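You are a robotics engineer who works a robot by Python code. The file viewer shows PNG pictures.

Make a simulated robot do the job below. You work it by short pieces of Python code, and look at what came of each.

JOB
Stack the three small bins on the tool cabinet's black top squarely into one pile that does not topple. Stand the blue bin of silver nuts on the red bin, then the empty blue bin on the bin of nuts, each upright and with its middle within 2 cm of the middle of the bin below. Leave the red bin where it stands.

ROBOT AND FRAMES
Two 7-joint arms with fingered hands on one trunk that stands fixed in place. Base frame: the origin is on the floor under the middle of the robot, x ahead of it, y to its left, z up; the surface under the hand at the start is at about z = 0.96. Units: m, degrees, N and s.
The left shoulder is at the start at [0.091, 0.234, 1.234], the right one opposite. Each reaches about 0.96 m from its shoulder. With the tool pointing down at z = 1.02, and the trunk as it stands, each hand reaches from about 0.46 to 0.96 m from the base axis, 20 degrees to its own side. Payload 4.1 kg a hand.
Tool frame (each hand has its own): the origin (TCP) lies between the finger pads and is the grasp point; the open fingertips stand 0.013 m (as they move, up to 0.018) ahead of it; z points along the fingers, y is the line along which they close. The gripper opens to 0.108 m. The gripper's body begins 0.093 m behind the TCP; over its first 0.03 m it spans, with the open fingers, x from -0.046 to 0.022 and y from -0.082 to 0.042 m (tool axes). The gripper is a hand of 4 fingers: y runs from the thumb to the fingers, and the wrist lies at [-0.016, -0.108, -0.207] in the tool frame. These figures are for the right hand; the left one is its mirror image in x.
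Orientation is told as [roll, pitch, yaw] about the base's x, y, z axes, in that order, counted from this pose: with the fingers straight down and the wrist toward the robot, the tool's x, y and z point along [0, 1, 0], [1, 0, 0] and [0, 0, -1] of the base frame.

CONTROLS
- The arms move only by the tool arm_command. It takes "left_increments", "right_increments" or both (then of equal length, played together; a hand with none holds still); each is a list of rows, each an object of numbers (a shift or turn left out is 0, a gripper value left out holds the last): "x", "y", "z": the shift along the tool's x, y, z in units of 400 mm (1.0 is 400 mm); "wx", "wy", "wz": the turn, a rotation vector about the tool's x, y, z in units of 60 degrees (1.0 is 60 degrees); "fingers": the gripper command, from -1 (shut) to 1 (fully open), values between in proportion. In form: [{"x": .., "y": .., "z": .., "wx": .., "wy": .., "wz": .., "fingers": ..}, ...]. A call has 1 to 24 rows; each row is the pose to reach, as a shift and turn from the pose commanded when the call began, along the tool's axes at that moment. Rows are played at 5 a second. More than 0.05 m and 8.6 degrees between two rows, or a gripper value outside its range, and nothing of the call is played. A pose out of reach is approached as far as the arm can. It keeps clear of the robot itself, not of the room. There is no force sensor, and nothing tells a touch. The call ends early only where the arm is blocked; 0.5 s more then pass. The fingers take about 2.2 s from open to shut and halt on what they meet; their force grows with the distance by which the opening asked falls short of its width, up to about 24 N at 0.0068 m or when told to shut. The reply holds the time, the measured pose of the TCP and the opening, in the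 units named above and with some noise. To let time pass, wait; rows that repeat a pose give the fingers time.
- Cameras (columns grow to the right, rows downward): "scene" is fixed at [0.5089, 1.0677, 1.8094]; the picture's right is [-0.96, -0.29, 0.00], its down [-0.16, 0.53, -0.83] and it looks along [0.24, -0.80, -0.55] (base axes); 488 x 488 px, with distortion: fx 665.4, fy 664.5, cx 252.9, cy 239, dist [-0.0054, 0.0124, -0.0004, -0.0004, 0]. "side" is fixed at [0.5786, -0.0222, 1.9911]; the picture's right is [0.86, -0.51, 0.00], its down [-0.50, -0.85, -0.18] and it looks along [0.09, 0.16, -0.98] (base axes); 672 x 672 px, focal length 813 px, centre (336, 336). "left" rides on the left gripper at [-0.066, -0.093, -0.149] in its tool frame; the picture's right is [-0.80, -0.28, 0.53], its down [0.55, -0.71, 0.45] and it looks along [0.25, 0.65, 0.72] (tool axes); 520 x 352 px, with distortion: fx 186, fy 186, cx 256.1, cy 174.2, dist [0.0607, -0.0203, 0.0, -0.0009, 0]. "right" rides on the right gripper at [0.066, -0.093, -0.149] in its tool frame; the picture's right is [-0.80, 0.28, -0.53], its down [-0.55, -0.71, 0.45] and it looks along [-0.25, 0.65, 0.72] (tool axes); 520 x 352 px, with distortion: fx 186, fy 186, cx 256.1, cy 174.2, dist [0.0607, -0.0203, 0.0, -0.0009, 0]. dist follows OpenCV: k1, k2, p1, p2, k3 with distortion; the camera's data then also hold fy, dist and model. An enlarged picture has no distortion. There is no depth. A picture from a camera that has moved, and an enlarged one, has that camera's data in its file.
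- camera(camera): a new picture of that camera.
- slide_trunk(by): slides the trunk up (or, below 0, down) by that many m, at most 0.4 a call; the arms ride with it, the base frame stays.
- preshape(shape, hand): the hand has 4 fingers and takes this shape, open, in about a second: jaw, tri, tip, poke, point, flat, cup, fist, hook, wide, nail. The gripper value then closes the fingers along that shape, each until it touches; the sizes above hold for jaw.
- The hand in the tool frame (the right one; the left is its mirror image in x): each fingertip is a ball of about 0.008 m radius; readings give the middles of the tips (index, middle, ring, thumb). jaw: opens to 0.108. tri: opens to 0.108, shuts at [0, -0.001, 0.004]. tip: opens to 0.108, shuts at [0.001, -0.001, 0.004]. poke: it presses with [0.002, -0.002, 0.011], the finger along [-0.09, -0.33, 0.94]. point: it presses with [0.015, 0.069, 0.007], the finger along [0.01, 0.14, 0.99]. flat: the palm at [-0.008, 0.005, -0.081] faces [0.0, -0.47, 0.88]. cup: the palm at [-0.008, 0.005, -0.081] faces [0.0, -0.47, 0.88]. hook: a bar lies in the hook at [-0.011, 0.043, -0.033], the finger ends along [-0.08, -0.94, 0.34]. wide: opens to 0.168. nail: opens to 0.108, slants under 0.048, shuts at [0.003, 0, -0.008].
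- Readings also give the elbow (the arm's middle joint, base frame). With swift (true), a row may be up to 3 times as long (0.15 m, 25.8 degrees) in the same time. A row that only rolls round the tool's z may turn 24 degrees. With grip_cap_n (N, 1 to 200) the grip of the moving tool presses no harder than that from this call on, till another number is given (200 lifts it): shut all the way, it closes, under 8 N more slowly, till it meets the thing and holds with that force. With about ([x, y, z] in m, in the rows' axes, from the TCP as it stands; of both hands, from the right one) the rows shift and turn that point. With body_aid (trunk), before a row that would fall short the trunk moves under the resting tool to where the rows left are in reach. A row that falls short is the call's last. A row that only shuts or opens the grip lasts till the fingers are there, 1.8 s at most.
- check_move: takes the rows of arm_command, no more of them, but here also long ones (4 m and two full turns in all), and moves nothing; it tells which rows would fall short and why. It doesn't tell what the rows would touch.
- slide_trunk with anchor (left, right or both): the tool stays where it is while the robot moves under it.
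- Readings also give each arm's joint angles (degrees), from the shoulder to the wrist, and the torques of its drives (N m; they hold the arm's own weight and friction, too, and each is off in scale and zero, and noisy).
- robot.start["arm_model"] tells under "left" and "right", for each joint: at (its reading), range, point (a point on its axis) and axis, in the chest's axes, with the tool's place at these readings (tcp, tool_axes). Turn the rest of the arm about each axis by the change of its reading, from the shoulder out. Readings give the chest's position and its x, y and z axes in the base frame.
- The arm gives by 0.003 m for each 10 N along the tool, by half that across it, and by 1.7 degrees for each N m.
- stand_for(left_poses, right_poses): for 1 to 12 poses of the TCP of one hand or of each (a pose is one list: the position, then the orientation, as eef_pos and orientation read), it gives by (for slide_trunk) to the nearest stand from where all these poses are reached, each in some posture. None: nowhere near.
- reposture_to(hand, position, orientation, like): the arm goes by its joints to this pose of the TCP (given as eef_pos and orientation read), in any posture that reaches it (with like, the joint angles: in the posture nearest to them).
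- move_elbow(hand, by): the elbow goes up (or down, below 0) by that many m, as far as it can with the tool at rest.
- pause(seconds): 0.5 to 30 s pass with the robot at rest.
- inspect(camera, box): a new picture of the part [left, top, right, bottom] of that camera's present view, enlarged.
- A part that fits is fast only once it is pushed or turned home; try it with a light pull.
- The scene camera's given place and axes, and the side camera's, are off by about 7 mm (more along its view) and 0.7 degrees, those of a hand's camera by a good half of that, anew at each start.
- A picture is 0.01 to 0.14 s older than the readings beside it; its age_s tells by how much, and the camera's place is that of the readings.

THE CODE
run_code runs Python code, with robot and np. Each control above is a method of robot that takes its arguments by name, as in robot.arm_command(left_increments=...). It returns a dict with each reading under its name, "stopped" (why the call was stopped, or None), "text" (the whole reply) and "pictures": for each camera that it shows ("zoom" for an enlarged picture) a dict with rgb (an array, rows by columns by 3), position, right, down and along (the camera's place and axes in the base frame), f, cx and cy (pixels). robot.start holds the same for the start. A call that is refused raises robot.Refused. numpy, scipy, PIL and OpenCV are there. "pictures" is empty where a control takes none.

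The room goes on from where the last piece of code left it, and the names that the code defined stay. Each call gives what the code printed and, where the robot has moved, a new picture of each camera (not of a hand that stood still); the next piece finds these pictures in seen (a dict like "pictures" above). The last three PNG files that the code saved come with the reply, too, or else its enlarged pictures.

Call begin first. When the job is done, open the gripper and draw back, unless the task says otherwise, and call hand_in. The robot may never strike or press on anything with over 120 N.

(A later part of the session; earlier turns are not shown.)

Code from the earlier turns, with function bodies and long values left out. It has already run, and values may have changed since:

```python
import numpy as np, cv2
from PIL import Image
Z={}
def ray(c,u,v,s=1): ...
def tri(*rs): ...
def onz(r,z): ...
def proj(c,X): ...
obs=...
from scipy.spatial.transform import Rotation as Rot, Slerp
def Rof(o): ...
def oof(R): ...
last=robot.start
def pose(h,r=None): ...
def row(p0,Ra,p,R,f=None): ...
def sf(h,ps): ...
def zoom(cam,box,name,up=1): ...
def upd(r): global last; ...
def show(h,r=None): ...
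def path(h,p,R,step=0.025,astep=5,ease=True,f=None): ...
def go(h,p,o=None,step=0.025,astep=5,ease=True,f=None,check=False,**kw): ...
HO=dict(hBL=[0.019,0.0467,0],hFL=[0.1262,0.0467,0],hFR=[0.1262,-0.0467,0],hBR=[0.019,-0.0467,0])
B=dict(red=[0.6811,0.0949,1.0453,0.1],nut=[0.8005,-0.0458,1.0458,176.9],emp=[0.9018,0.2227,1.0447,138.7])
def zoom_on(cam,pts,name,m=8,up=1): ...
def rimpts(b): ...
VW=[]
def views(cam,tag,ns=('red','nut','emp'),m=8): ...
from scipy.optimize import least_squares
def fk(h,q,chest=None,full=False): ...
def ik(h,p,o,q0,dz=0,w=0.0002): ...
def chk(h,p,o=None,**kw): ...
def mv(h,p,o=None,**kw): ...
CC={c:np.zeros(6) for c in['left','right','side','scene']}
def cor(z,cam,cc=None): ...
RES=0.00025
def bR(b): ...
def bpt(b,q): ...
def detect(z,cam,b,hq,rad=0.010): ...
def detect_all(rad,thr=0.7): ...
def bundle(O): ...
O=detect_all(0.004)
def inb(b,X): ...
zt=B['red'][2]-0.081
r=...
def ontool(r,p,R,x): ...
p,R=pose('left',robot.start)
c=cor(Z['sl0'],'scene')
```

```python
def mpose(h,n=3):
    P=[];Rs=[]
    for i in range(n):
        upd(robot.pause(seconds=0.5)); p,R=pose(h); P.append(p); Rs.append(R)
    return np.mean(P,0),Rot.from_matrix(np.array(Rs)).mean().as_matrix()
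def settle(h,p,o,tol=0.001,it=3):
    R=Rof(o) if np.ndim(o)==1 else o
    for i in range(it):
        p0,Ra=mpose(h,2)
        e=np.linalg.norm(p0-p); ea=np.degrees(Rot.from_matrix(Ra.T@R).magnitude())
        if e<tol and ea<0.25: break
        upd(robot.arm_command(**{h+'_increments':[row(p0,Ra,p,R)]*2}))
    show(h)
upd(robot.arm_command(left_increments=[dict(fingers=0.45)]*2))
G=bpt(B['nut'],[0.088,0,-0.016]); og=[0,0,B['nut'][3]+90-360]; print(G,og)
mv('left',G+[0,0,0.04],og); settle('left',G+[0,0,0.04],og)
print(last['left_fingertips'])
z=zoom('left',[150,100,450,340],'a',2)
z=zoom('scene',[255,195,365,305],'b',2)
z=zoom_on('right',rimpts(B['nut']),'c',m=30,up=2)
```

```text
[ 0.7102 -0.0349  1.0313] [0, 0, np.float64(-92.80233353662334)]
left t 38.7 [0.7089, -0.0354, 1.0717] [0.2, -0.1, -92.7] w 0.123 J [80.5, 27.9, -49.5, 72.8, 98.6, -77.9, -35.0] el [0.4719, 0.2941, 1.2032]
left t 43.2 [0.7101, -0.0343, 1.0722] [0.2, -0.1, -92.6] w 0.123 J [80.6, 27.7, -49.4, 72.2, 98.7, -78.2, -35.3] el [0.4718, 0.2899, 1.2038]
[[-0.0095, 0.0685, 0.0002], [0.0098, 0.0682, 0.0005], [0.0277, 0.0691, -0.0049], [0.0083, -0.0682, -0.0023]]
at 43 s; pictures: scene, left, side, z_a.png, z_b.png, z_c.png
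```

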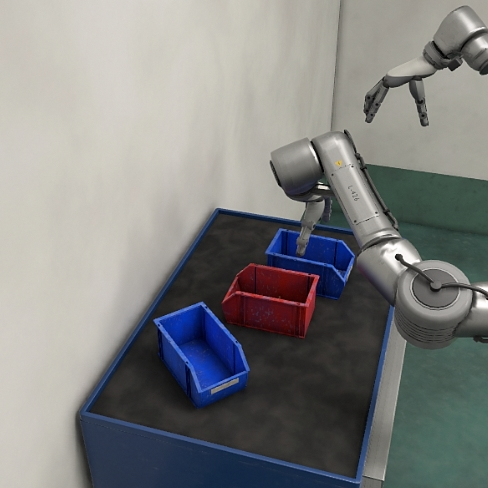

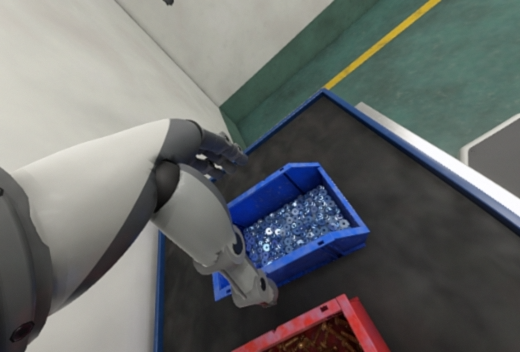

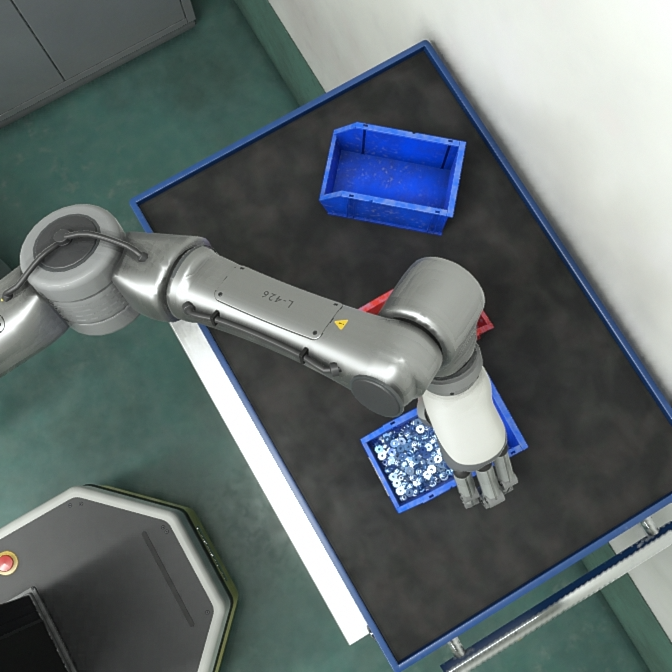

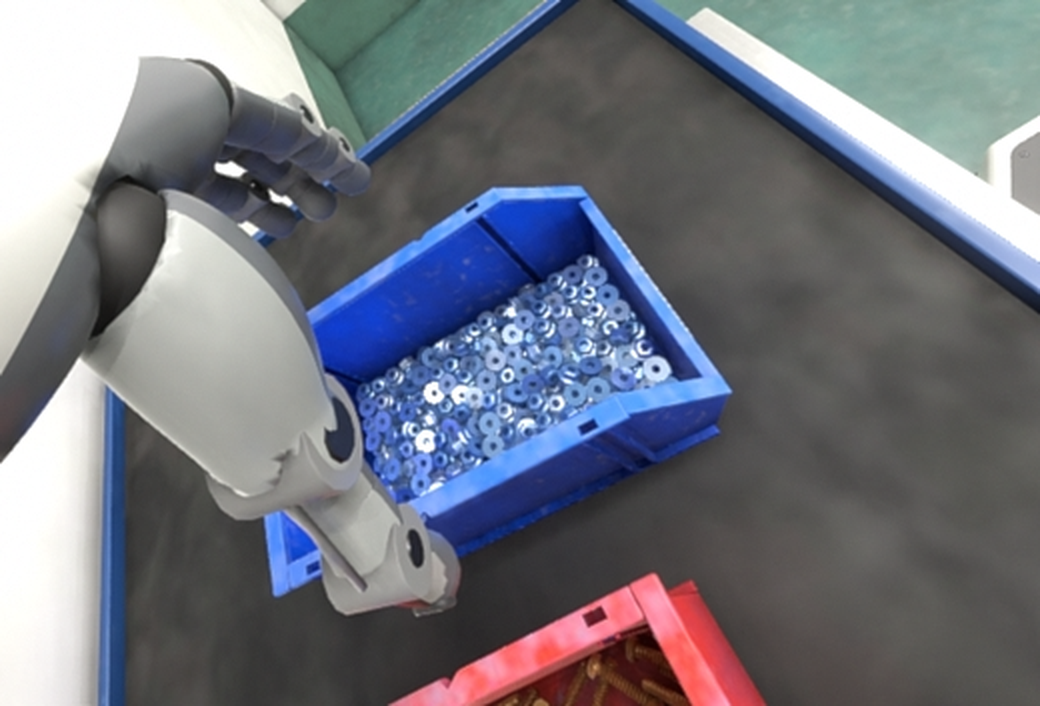

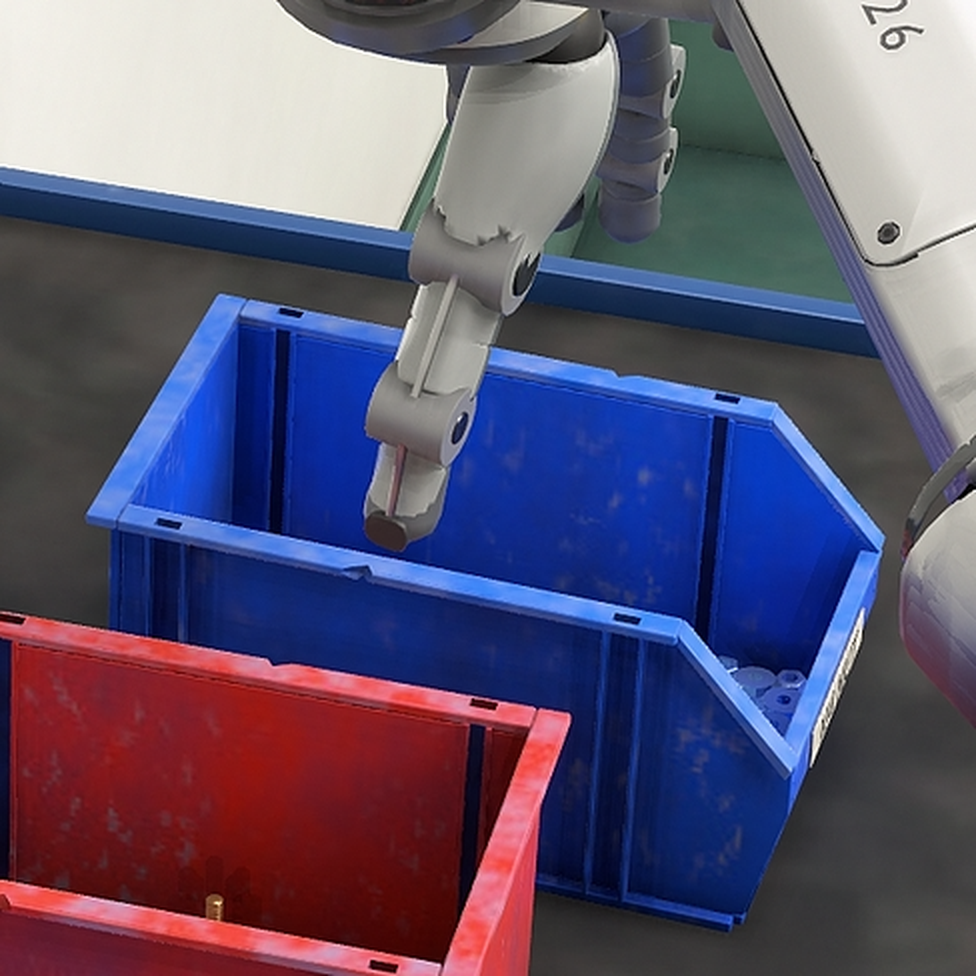

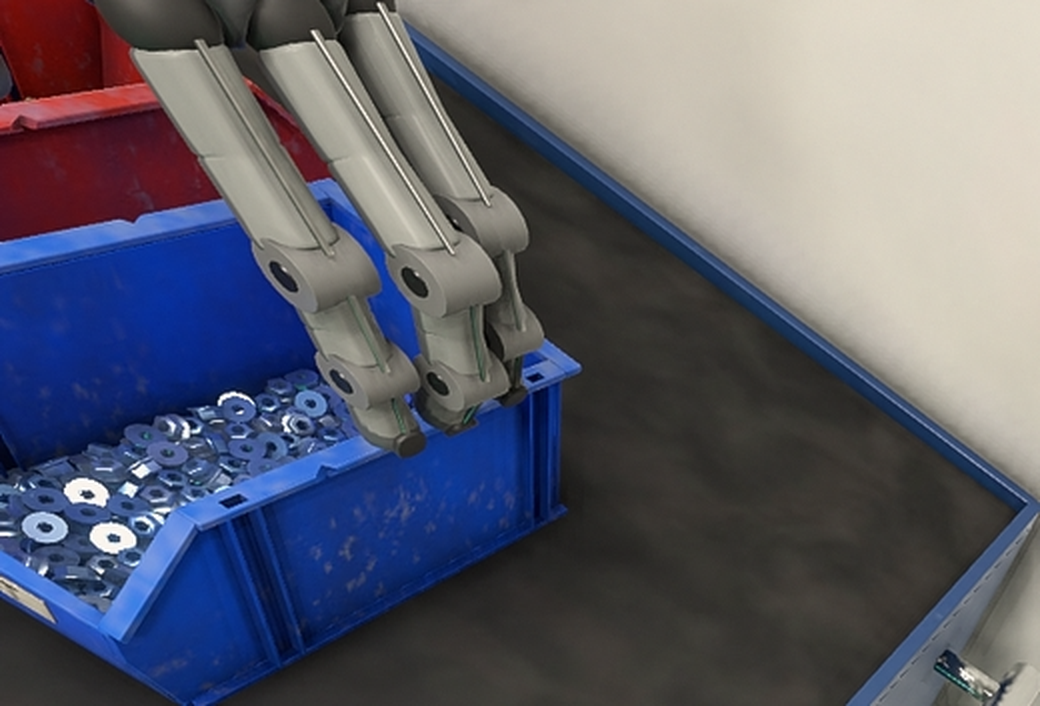

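```python
mv('left',G,og,step=0.008); settle('left',G,og)
print(last['left_fingertips'],last['left_joint torques'])
z=zoom('left',[150,100,450,340],'a',2)
z=zoom('scene',[255,195,365,305],'b',2)
z=zoom_on('right',rimpts(B['nut']),'c',m=30,up=2)
```

```text
left t 45.3 [0.7114, -0.0362, 1.0313] [0.0, 0.0, -93.2] w 0.123 J [77.5, 26.7, -50.3, 72.3, 96.8, -76.3, -37.2] el [0.4674, 0.2911, 1.1811]
left t 47.9 [0.7104, -0.0352, 1.0315] [0.0, 0.0, -92.7] w 0.123 J [77.2, 27.1, -50.4, 73.0, 96.6, -76.1, -36.4] el [0.4665, 0.291, 1.1814]
[[-0.0095, 0.0685, 0.0002], [0.0098, 0.0682, 0.0005], [0.0277, 0.0691, -0.0049], [0.0083, -0.0682, -0.0023]] [25.73, 6.86, 8.52, 4.57, -0.29, 0.59, -0.23]
at 48 s; pictures: scene, left, side, z_a.png, z_b.png, z_c.png
```

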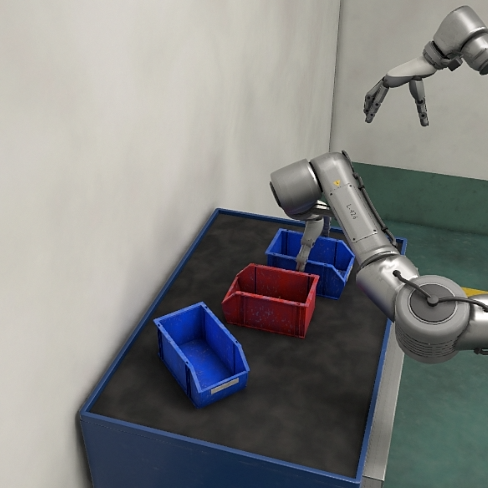

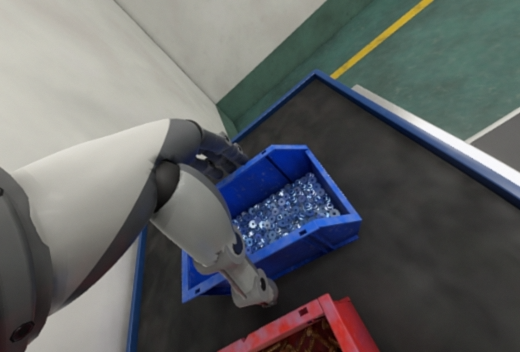

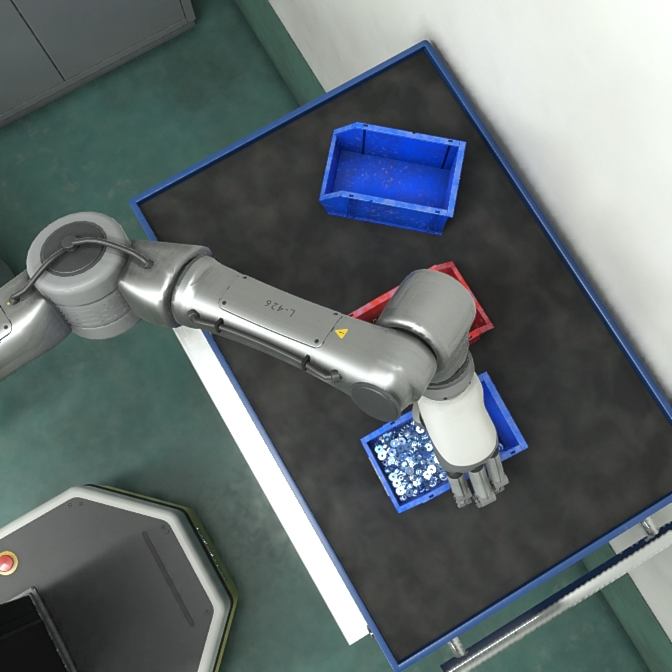

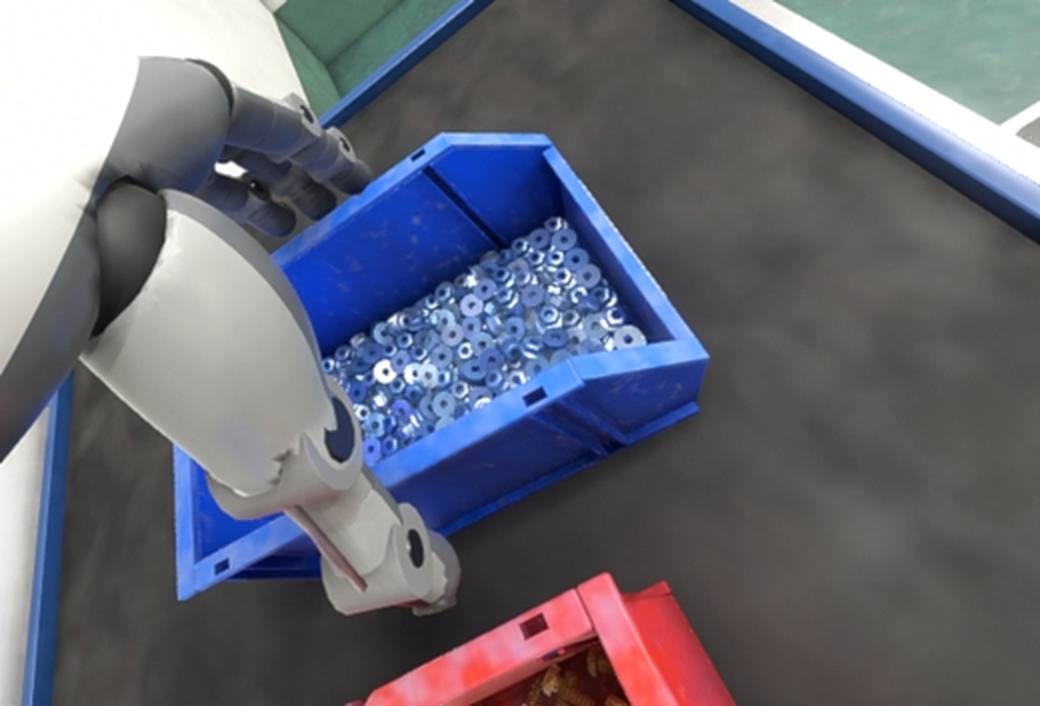

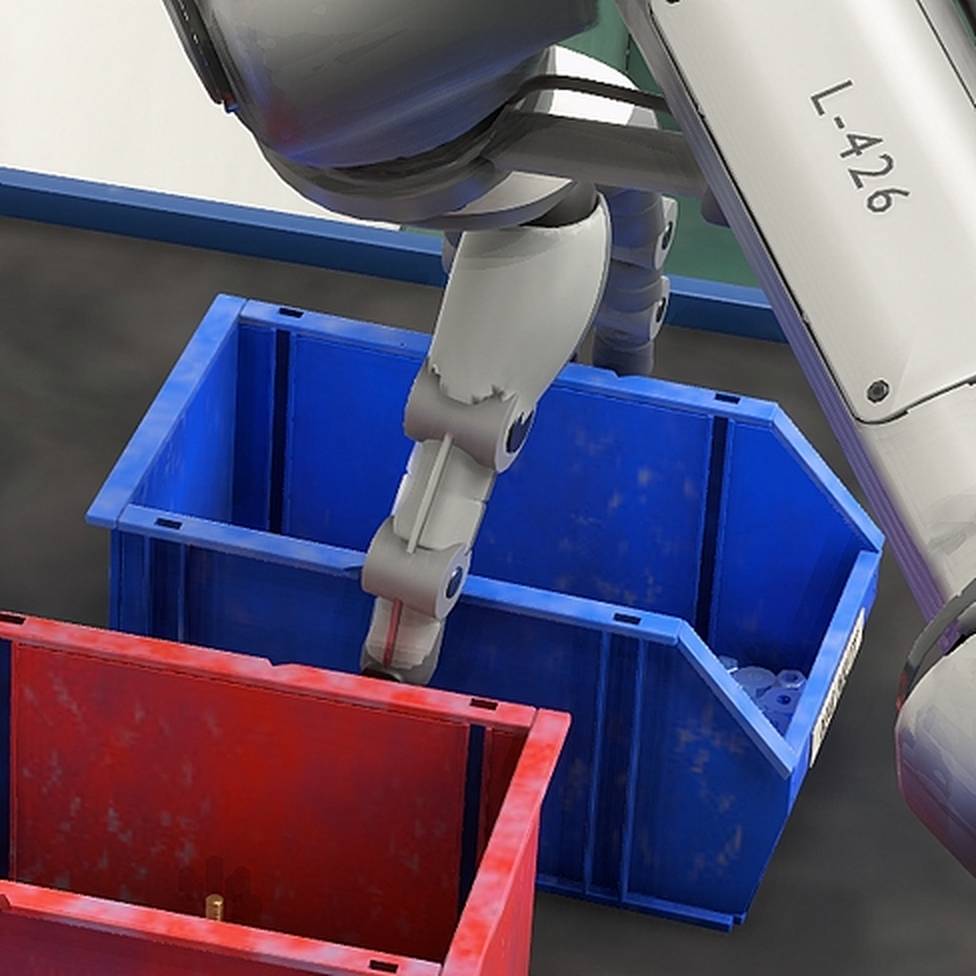

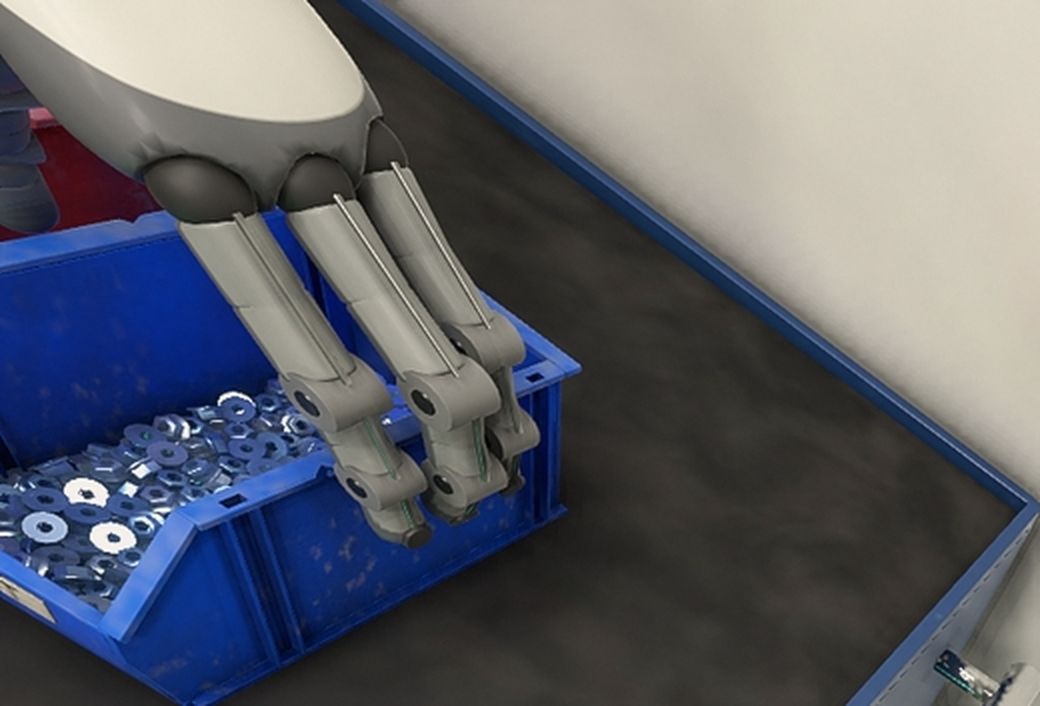

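```python
def fitbin(b0,cams,rad=0.006,thr=0.75,free=(0,1,2,3,4,5),tag='f',verbose=True):
    b=np.array((list(b0)+[0,0])[:6],float); zs=[]
    for cam in cams:
        zs.append((cam,zoom_on(cam,rimpts(b),f'{tag}_{cam}',m=12)))
    for it,rd in enumerate([rad,0.003]):
        O=[];pat=[]
        for cam,z in zs:
            for hn,hq in HO.items():
                r=detect(z,cam,b,np.array(hq,float),rd)
                if r is None: continue
                P=cv2.resize(r[3],(130,130)); cv2.putText(P,f'{r[1]:.2f}',(2,12),0,0.45,(255,255,0),1); cv2.putText(P,cam+hn,(2,126),0,0.4,(255,255,0),1); pat.append(P)
                if r[1]>thr: O.append((cor(z,cam),np.array(hq,float),r[0],cam+hn))
        bs=b.copy()
        def f(x,raw=False):
            bb=bs.copy(); bb[list(free)]=x; r=[]
            for c,hq,u,_ in O:
                X=bpt(bb,hq); d=(X-c['position'])@c['along']
                r.append((proj(c,X)[0]-u)/c['f']*d**2/np.linalg.norm(X-c['position'])*1000)
            if raw: return np.array(r)
            return np.r_[np.ravel(r),((bb-bs)*[30,30,30,.03,.03,.03])]
        s=least_squares(f,b[list(free)],loss='soft_l1',f_scale=0.8,x_scale='jac'); b[list(free)]=s.x
    while len(pat)%8: pat.append(np.zeros((130,130,3),np.uint8))
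    Image.fromarray(np.vstack([np.hstack(pat[i:i+8]) for i in range(0,len(pat),8)])).save('pat.png')
    r=f(s.x,True)
    if verbose: print('bin',b,'n',len(O),'rms',np.sqrt((r**2).mean()).round(2),[o[3] for o in O])
    return b
for f in [0.35,0.28,0.22,0.15,0.05,-0.2,-1]:
    r=upd(robot.arm_command(left_increments=[dict(fingers=f)]*2)); print(f,r['left_grip_width'],r['left_fingertips'])
show('left')
bn=fitbin(B['nut'],['left','right','scene','side'])
z=zoom('left',[150,100,450,340],'a',2)
z=zoom_on('right',rimpts(B['nut']),'c',m=30,up=2)
```

```text
0.35 0.1121 [[-0.0082, 0.0628, 0.0026], [0.0099, 0.0641, 0.0037], [0.0272, 0.0653, -0.0016], [0.0077, -0.0645, 0.0005]]
0.28 0.0996 [[-0.0087, 0.0553, 0.0037], [0.0101, 0.0557, 0.0045], [0.0271, 0.0554, -0.0002], [0.0067, -0.0576, 0.0027]]
0.22 0.105 [[-0.0087, 0.0569, 0.0043], [0.0094, 0.0574, 0.0048], [0.0267, 0.0562, 0.0005], [0.0063, -0.0595, 0.0016]]
0.15 0.1008 [[-0.0088, 0.0537, 0.0053], [0.0104, 0.0515, 0.0058], [0.0272, 0.054, -0.0002], [0.0074, -0.0571, 0.0034]]
0.05 0.0945 [[-0.0091, 0.0531, 0.0048], [0.0099, 0.051, 0.0038], [0.0272, 0.054, -0.0002], [0.0069, -0.056, 0.0027]]
-0.2 0.0941 [[-0.0089, 0.0521, 0.0037], [0.0099, 0.051, 0.0038], [0.0272, 0.054, -0.0002], [0.0069, -0.056, 0.0027]]
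-1 0.0942 [[-0.0089, 0.0521, 0.0037], [0.0099, 0.051, 0.0038], [0.0272, 0.054, -0.0002], [0.0069, -0.056, 0.0027]]
left t 55.6 [0.7107, -0.0347, 1.0308] [-0.1, 0.1, -92.6] w 0.0942 J [77.2, 27.1, -50.4, 73.2, 96.4, -76.0, -36.2] el [0.4697, 0.2939, 1.1808]
bin [  0.7985  -0.0394   1.0473 176.2287   0.2193   0.4556] n 11 rms 0.73 ['lefthFL', 'lefthFR', 'lefthBR', 'righthBL', 'righthFL', 'scenehBL', 'scenehFL', 'scenehFR', 'scenehBR', 'sidehBL', 'sidehFL']
at 56 s; pictures: scene, left, side, pat.png, z_a.png, z_c.png
```

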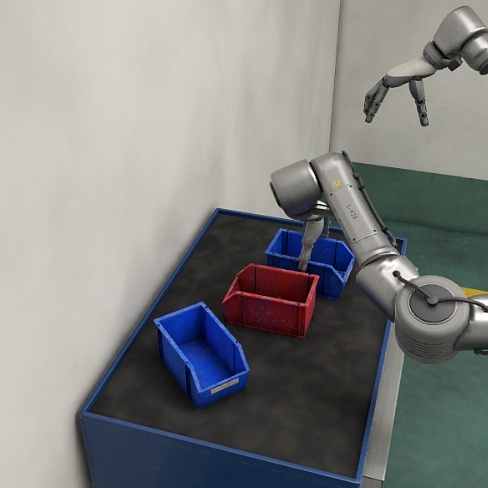

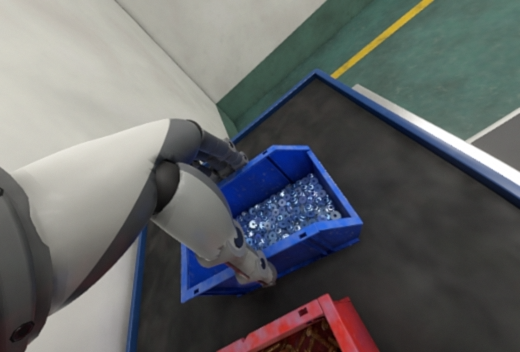

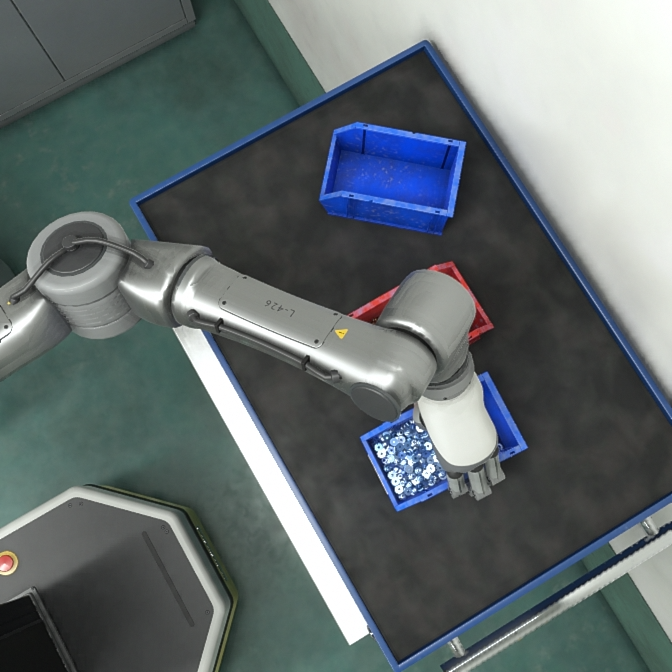

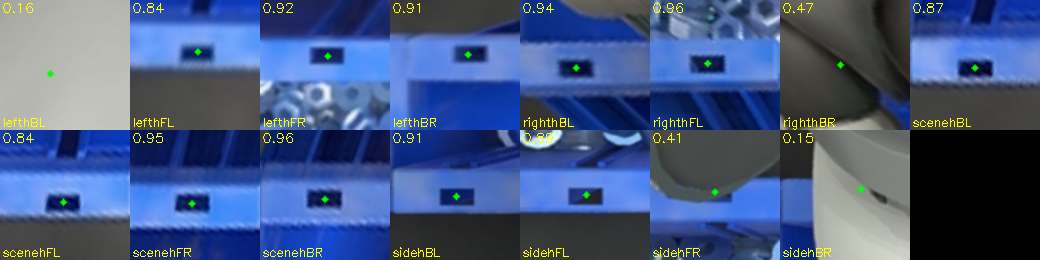

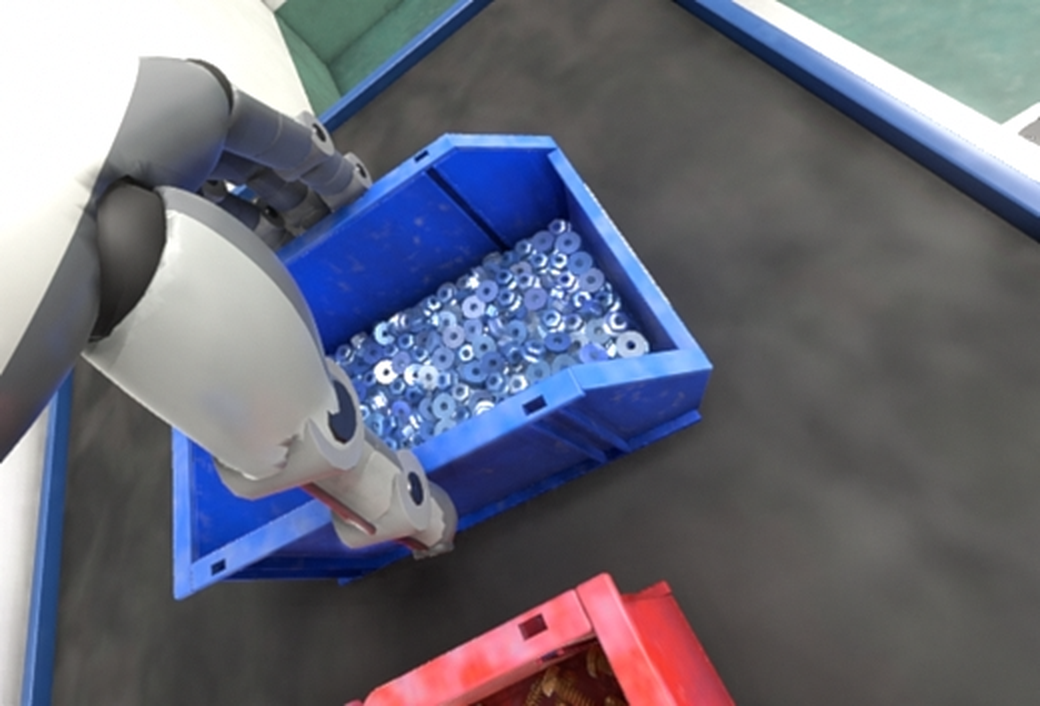

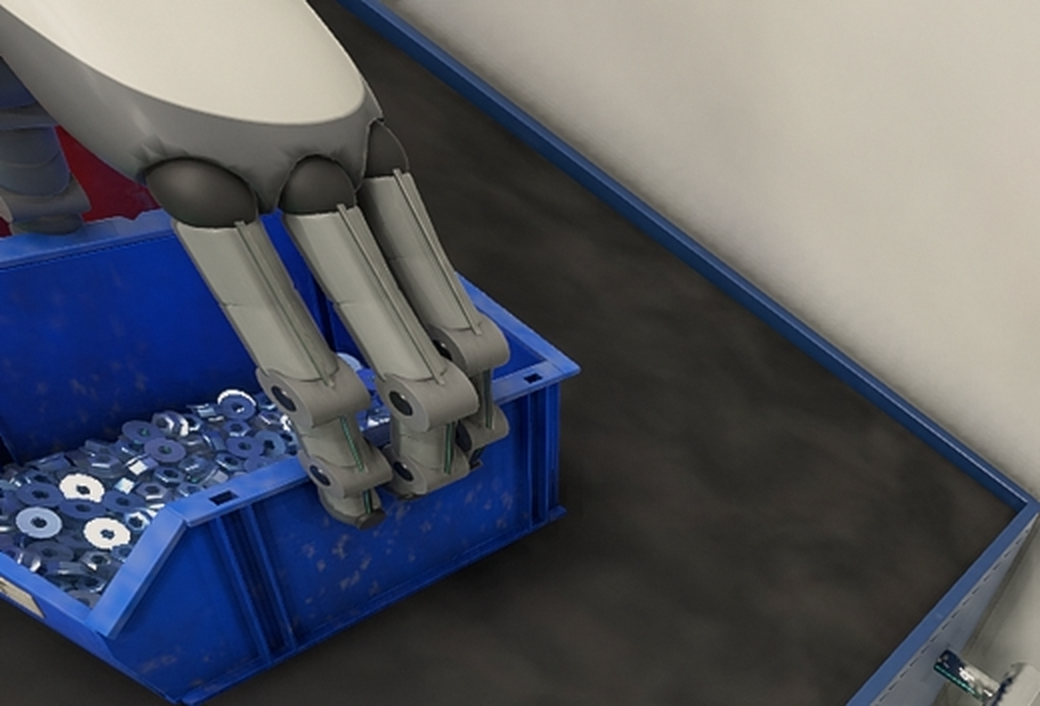

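```python
def rel(b,h='left'):
    p,R=pose(h); return R.T@(np.array(b[:3])-p), R.T@bR(b).as_matrix()
def pred(rl,h='left'):
    p,R=pose(h); e=Rot.from_matrix(R@rl[1]).as_euler('xyz',degrees=True)
    return np.r_[p+R@rl[0],e[2],e[0],e[1]]
rl=rel(bn); print(rl[0], last['left_joint torques'])
p,R=pose('left'); mv('left',p+[0,0,0.017],R,step=0.004)
upd(robot.pause(seconds=1.0)); print(last['left_joint torques'],last['left_fingertips'])
print(pred(rl)); bn=fitbin(pred(rl),['left','right','scene','side'],rad=0.009); print(rel(bn)[0])
z=zoom('left',[150,100,450,340],'a',2)
z=zoom_on('right',rimpts(B['nut']),'c',m=40,up=2)
```

```text
[ 0.0879  0.0007 -0.0166] [26.53, 7.02, 8.87, 4.67, -0.16, 0.64, -0.26]
left t 57.5 [0.7102, -0.0343, 1.0481] [-0.1, -0.1, -92.7] w 0.0941 J [78.2, 27.4, -50.4, 73.0, 97.4, -76.5, -36.0] el [0.4681, 0.2908, 1.1909]
[29.15, 7.72, 10.57, 5.0, -0.19, 1.02, -0.22] [[-0.009, 0.0517, 0.0039], [0.0095, 0.0497, 0.0043], [0.0265, 0.0532, 0.0003], [0.0069, -0.056, 0.0027]]
[  0.798   -0.0392   1.0645 176.1303   0.4192   0.4597]
bin [  0.7986  -0.0399   1.0607 175.8212   0.7018  -0.9019] n 11 rms 0.56 ['lefthFL', 'lefthFR', 'lefthBR', 'righthBL', 'righthFL', 'scenehBL', 'scenehFL', 'scenehFR', 'scenehBR', 'sidehBL', 'sidehFL']
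[ 0.0885  0.0013 -0.0128]
at 59 s; pictures: scene, left, side, pat.png, z_a.png, z_c.png
```

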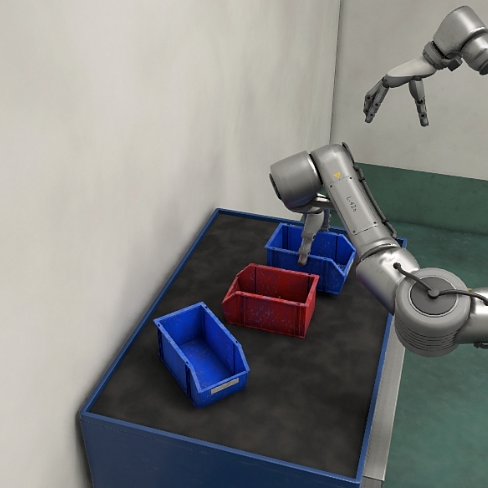

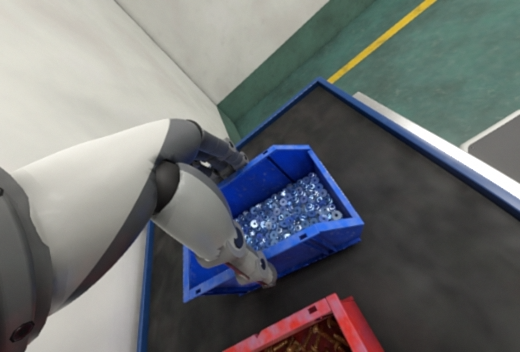

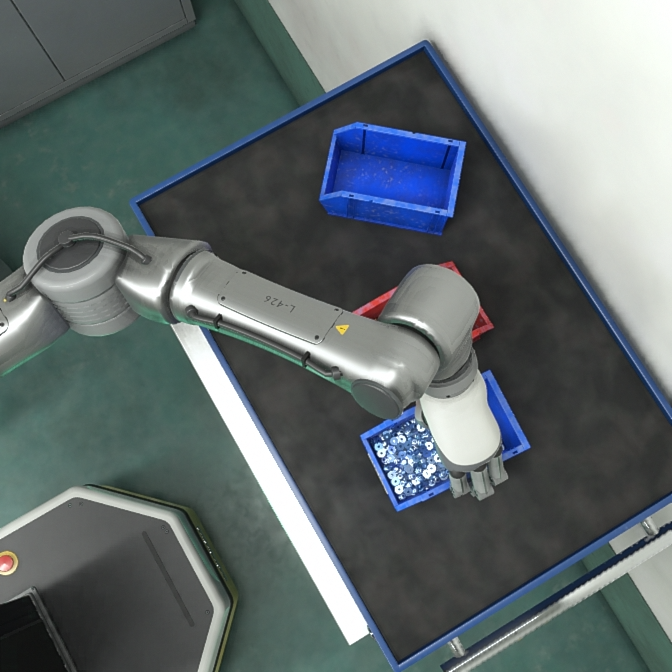

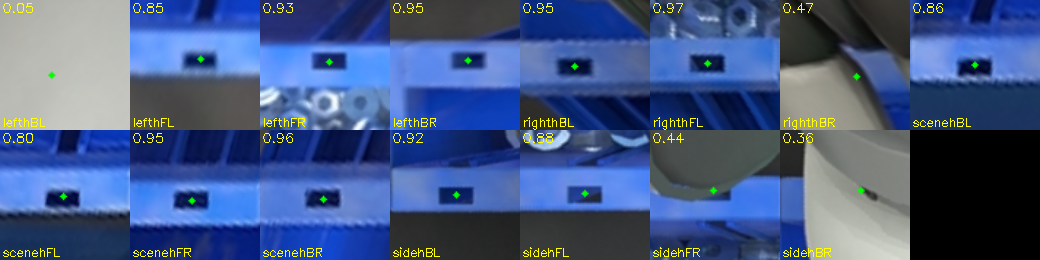

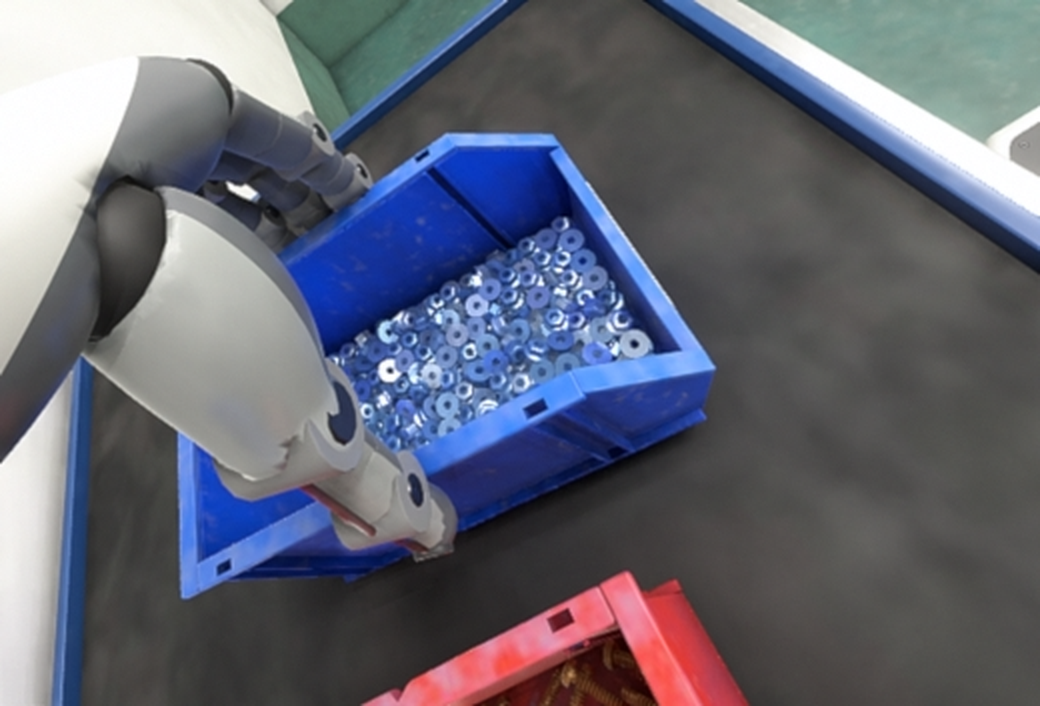

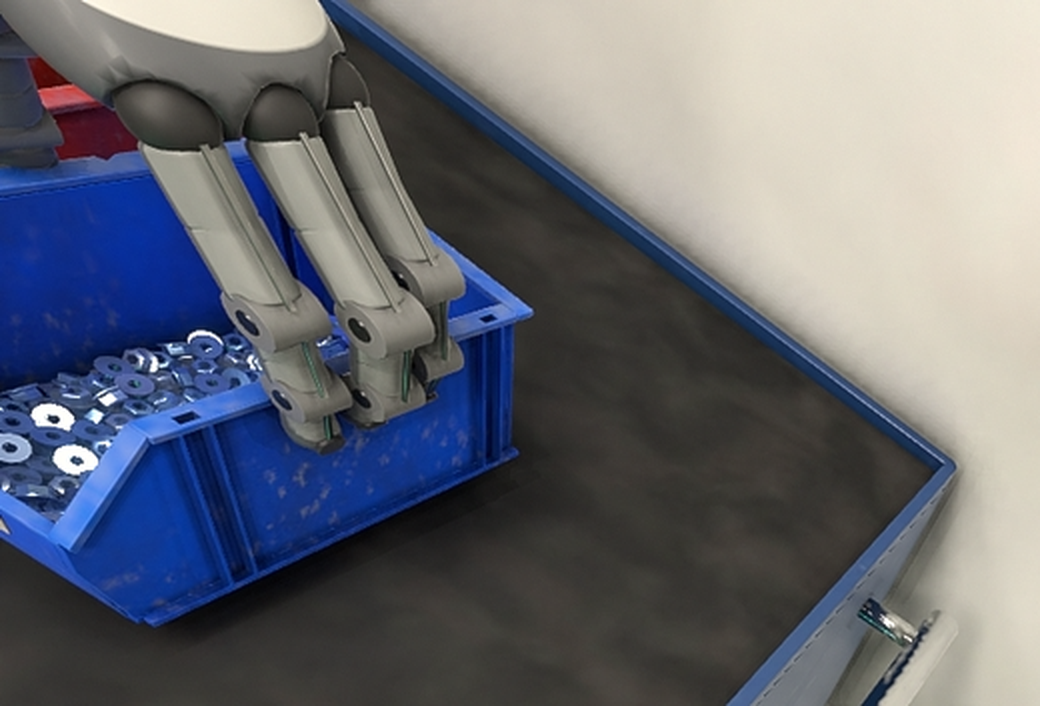

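```python
def showrel(rl): print('in hand: centre',rl[0]+rl[1]@[0.083,0,0],'rot',Rot.from_matrix(rl[1]@np.diag([1,-1,-1])).as_euler('xyz',degrees=True))
rl=rel(bn); showrel(rl)
upd(robot.pause(seconds=10)); print(last['left_fingertips'])
bn=fitbin(pred(rl),['left','right','scene','side'],rad=0.009); rl=rel(bn); showrel(rl)
```

```text
in hand: centre [ 0.0055 -0.0008 -0.014 ] rot [   0.5993    0.8045 -178.5229]
[[-0.0105, 0.0507, 0.0049], [0.0095, 0.0497, 0.0043], [0.0265, 0.0532, 0.0003], [0.0063, -0.0573, 0.0033]]
bin [  0.7986  -0.0394   1.0611 175.625    0.1608  -0.7862] n 11 rms 0.58 ['lefthFL', 'lefthFR', 'lefthBR', 'righthBL', 'righthFL', 'scenehBL', 'scenehFL', 'scenehFR', 'scenehBR', 'sidehBL', 'sidehFL']
in hand: centre [ 0.0056 -0.0015 -0.0144] rot [   0.0579    0.6892 -178.3264]
at 69 s; pictures: scene, side, z_f_scene.png, z_f_side.png, pat.png
```

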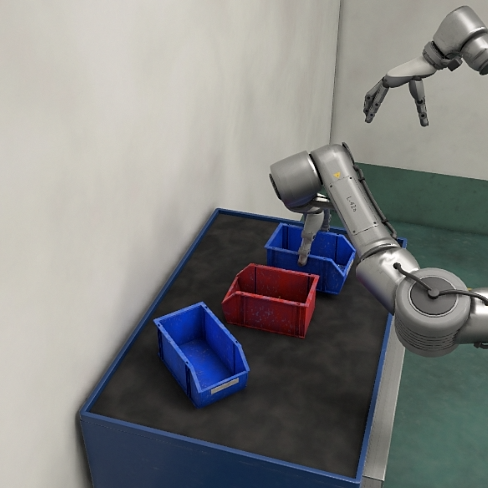

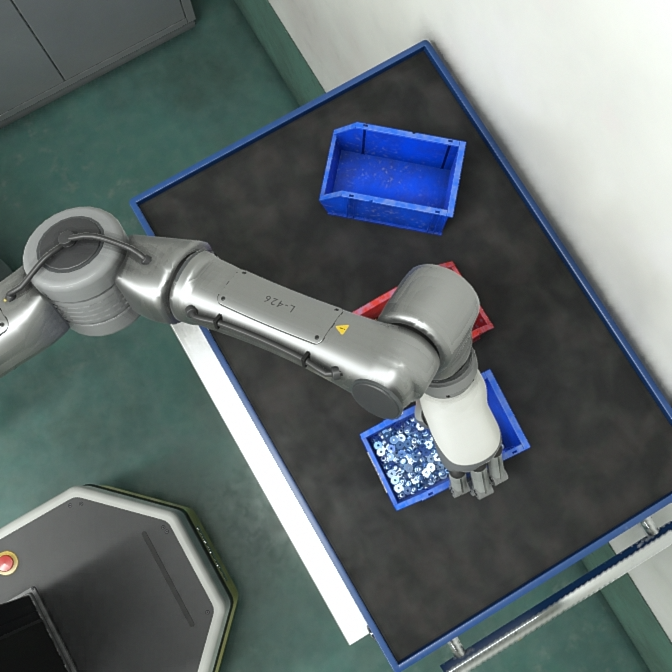

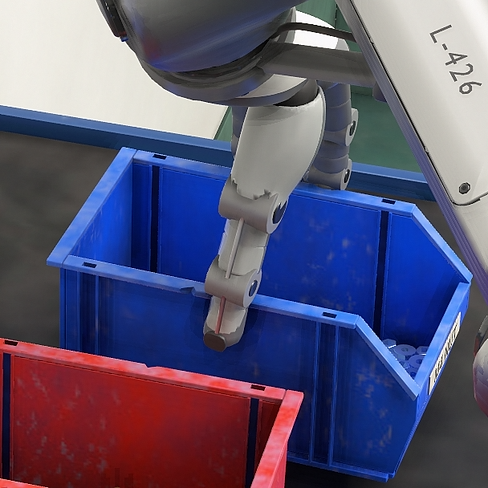

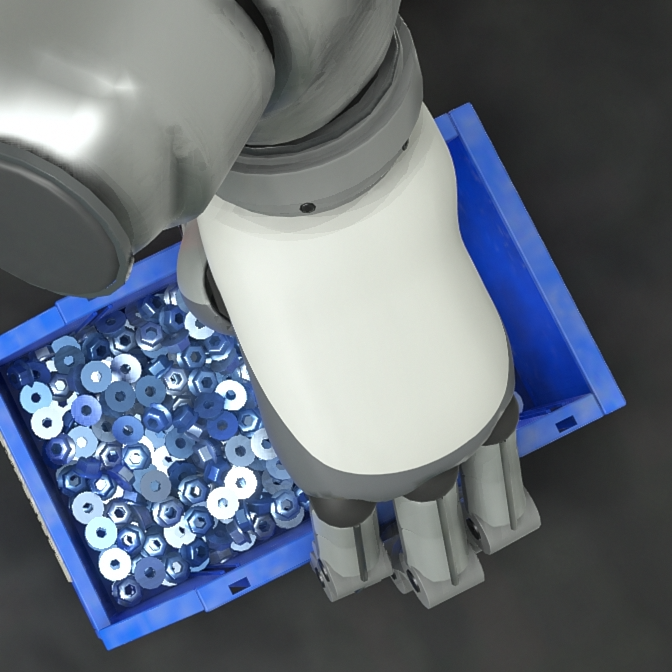

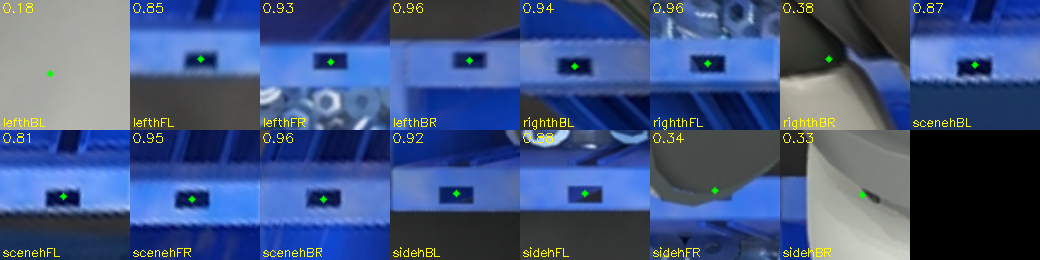

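```python
q0=np.array(last['left_joint angles'])
for P in [[0.66,-0.075,1.055],[0.66,-0.05,1.055]]:
    q=q0.copy()
    for yaw in [-120,-110,-93,-60,-30,0,30,50,60,70,80,87]:
        q,e,ea=ik('left',np.array(P),[0,0,yaw],q); print(P,yaw,q.round(0),round(e,4),round(ea,1),fk('left',q,None,True)[2][3])
p0,Ra=pose('left'); P=np.array([0.66,-0.075,1.055])
rows=[row(p0,Ra,P,Rof([0,0,y])) for y in [-93,-80,-60,-40,-20,0,20,40,50,60,70,75,80,85]]
print(robot.check_move(left_increments=rows)['text'])
print(sf('left',[[0.66,-0.075,1.03,0,0,y] for y in[70,-110]]))
```

```text
[0.66, -0.075, 1.055] -120 [ 82.  20. -48.  65. 105. -90. -59.] 0.0 0.0 [0.4747 0.2348 1.2009]
[0.66, -0.075, 1.055] -110 [ 80.  23. -49.  72. 102. -84. -47.] 0.0 0.0 [0.4728 0.2579 1.1921]
[0.66, -0.075, 1.055] -93 [ 76.  26. -50.  83.  93. -76. -26.] 0.0 0.0 [0.4677 0.2883 1.1789]
[0.66, -0.075, 1.055] -60 [ 71.  27. -50.  98.  66. -75.  16.] 0.0 0.0 [0.4576 0.3053 1.1432]
[0.66, -0.075, 1.055] -30 [ 69.  23. -52. 102.  46. -87.  49.] 0.0 0.0 [0.4562 0.2835 1.1244]
[0.66, -0.075, 1.055] 0 [  71.   17.  -54.   99.   35. -105.   76.] 0.0 0.0 [0.4582 0.2369 1.1191]
[0.66, -0.075, 1.055] 30 [  83.   16.  -66.   92.   48. -113.  111.] 0.0 0.0 [0.4731 0.2091 1.1912]
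[0.66, -0.075, 1.055] 50 [  93.   15.  -76.   85.   66. -113.  133.] 0.0 0.0 [0.4731 0.1795 1.253 ]
[0.66, -0.075, 1.055] 60 [  97.   13.  -80.   80.   74. -113.  141.] 0.0 0.0 [0.4689 0.1602 1.2733]
[0.66, -0.075, 1.055] 70 [ 100.   11.  -84.   73.   82. -113.  148.] 0.0 0.0 [0.463  0.1398 1.2883]
[0.66, -0.075, 1.055] 80 [ 103.    8.  -87.   67.   90. -113.  154.] 0.0 0.0 [0.4558 0.1184 1.2988]
[0.66, -0.075, 1.055] 87 [ 105.    6.  -90.   61.   96. -113.  158.] 0.0 0.0 [0.4498 0.1026 1.3039]
[0.66, -0.05, 1.055] -120 [ 80.  23. -48.  68. 106. -91. -59.] 0.0 0.0 [0.4735 0.2575 1.1975]
[0.66, -0.05, 1.055] -110 [ 78.  26. -48.  75. 103. -85. -47.] 0.0 0.0 [0.4704 0.2796 1.1895]
[0.66, -0.05, 1.055] -93 [ 75.  29. -49.  86.  94. -76. -27.] 0.0 0.0 [0.4637 0.3093 1.1772]
[0.66, -0.05, 1.055] -60 [ 69.  30. -49. 100.  68. -75.  15.] 0.0 0.0 [0.4524 0.3268 1.1422]
[0.66, -0.05, 1.055] -30 [ 68.  26. -51. 105.  47. -87.  49.] 0.0 0.0 [0.4518 0.3059 1.1226]
[0.66, -0.05, 1.055] 0 [  69.   20.  -53.  102.   36. -105.   75.] 0.0 0.0 [0.4562 0.26   1.1163]
[0.66, -0.05, 1.055] 30 [  82.   20.  -66.   96.   49. -113.  111.] 0.0 0.0 [0.4737 0.2343 1.1914]
[0.66, -0.05, 1.055] 50 [  92.   19.  -77.   89.   66. -113.  133.] 0.0 0.0 [0.4756 0.2053 1.2546]
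[0.66, -0.05, 1.055] 60 [  96.   17.  -80.   84.   75. -113.  142.] 0.0 0.0 [0.4726 0.1866 1.2755]
[0.66, -0.05, 1.055] 70 [  99.   15.  -84.   79.   82. -113.  149.] 0.0 0.0 [0.4682 0.1669 1.2911]
[0.66, -0.05, 1.055] 80 [ 102.   13.  -87.   72.   90. -113.  156.] 0.0 0.0 [0.4627 0.1467 1.3023]
[0.66, -0.05, 1.055] 87 [ 104.   11.  -89.   68.   95. -113.  160.] 0.0 0.0 [0.4583 0.1323 1.3081]
every row is in reach
left fingertips at the last pose, as now bent (base frame): [[0.674, -0.025, 1.051], [0.655, -0.024, 1.05], [0.639, -0.02, 1.055], [0.648, -0.131, 1.052]]
by: 0.0
at 69 s; pictures: scene, side
```

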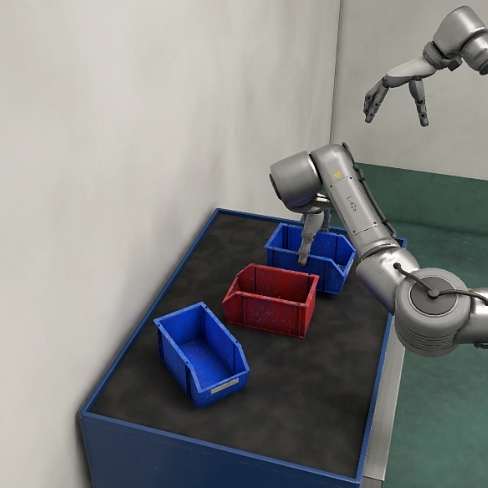

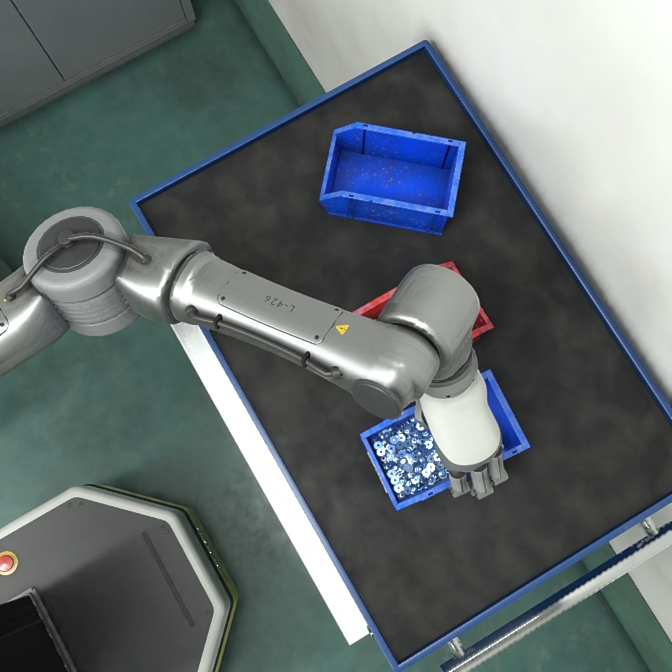

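```python
mv('right',[0.60,-0.42,1.20],[0,0,0])
P=np.array([0.66,-0.07,1.056])
mv('left',P,[0,0,-92.7],step=0.012)
mv('left',P,[0,0,-15],astep=4)
bn=fitbin(pred(rl),['left','scene','side'],rad=0.009); rl=rel(bn); showrel(rl); print(last['left_fingertips'])
```

```text
right t 70.6 [0.5994, -0.4178, 1.2014] [0.0, 0.1, 0.0] w 0.1077 J [51.8, 87.3, -24.4, 118.7, 79.3, -83.0, 45.0] el [0.2172, -0.5965, 1.2712]
left t 72.9 [0.6595, -0.071, 1.0553] [-0.1, 0.1, -92.6] w 0.0944 J [77.0, 28.2, -51.3, 85.4, 94.3, -74.2, -24.8] el [0.4637, 0.3016, 1.1859]
left t 80.1 [0.6606, -0.0687, 1.0577] [-0.1, 0.1, -15.4] w 0.0948 J [75.6, 26.9, -61.4, 104.3, 46.3, -89.0, 70.4] el [0.4639, 0.293, 1.171]
bin [   0.6852    0.0156    1.0713 -107.1169    1.0646    0.1186] n 10 rms 0.85 ['lefthFR', 'lefthBR', 'scenehBL', 'scenehFL', 'scenehFR', 'scenehBR', 'sidehBL', 'sidehFL', 'sidehFR', 'sidehBR']
in hand: centre [ 0.0048 -0.0012 -0.0135] rot [   1.1615   -0.2215 -178.2833]
[[-0.0088, 0.0503, 0.0049], [0.0093, 0.0492, 0.0048], [0.0266, 0.0518, -0.0006], [0.0071, -0.0577, 0.0024]]
at 80 s; pictures: scene, right, left, side, z_f_scene.png, z_f_side.png, pat.png
```

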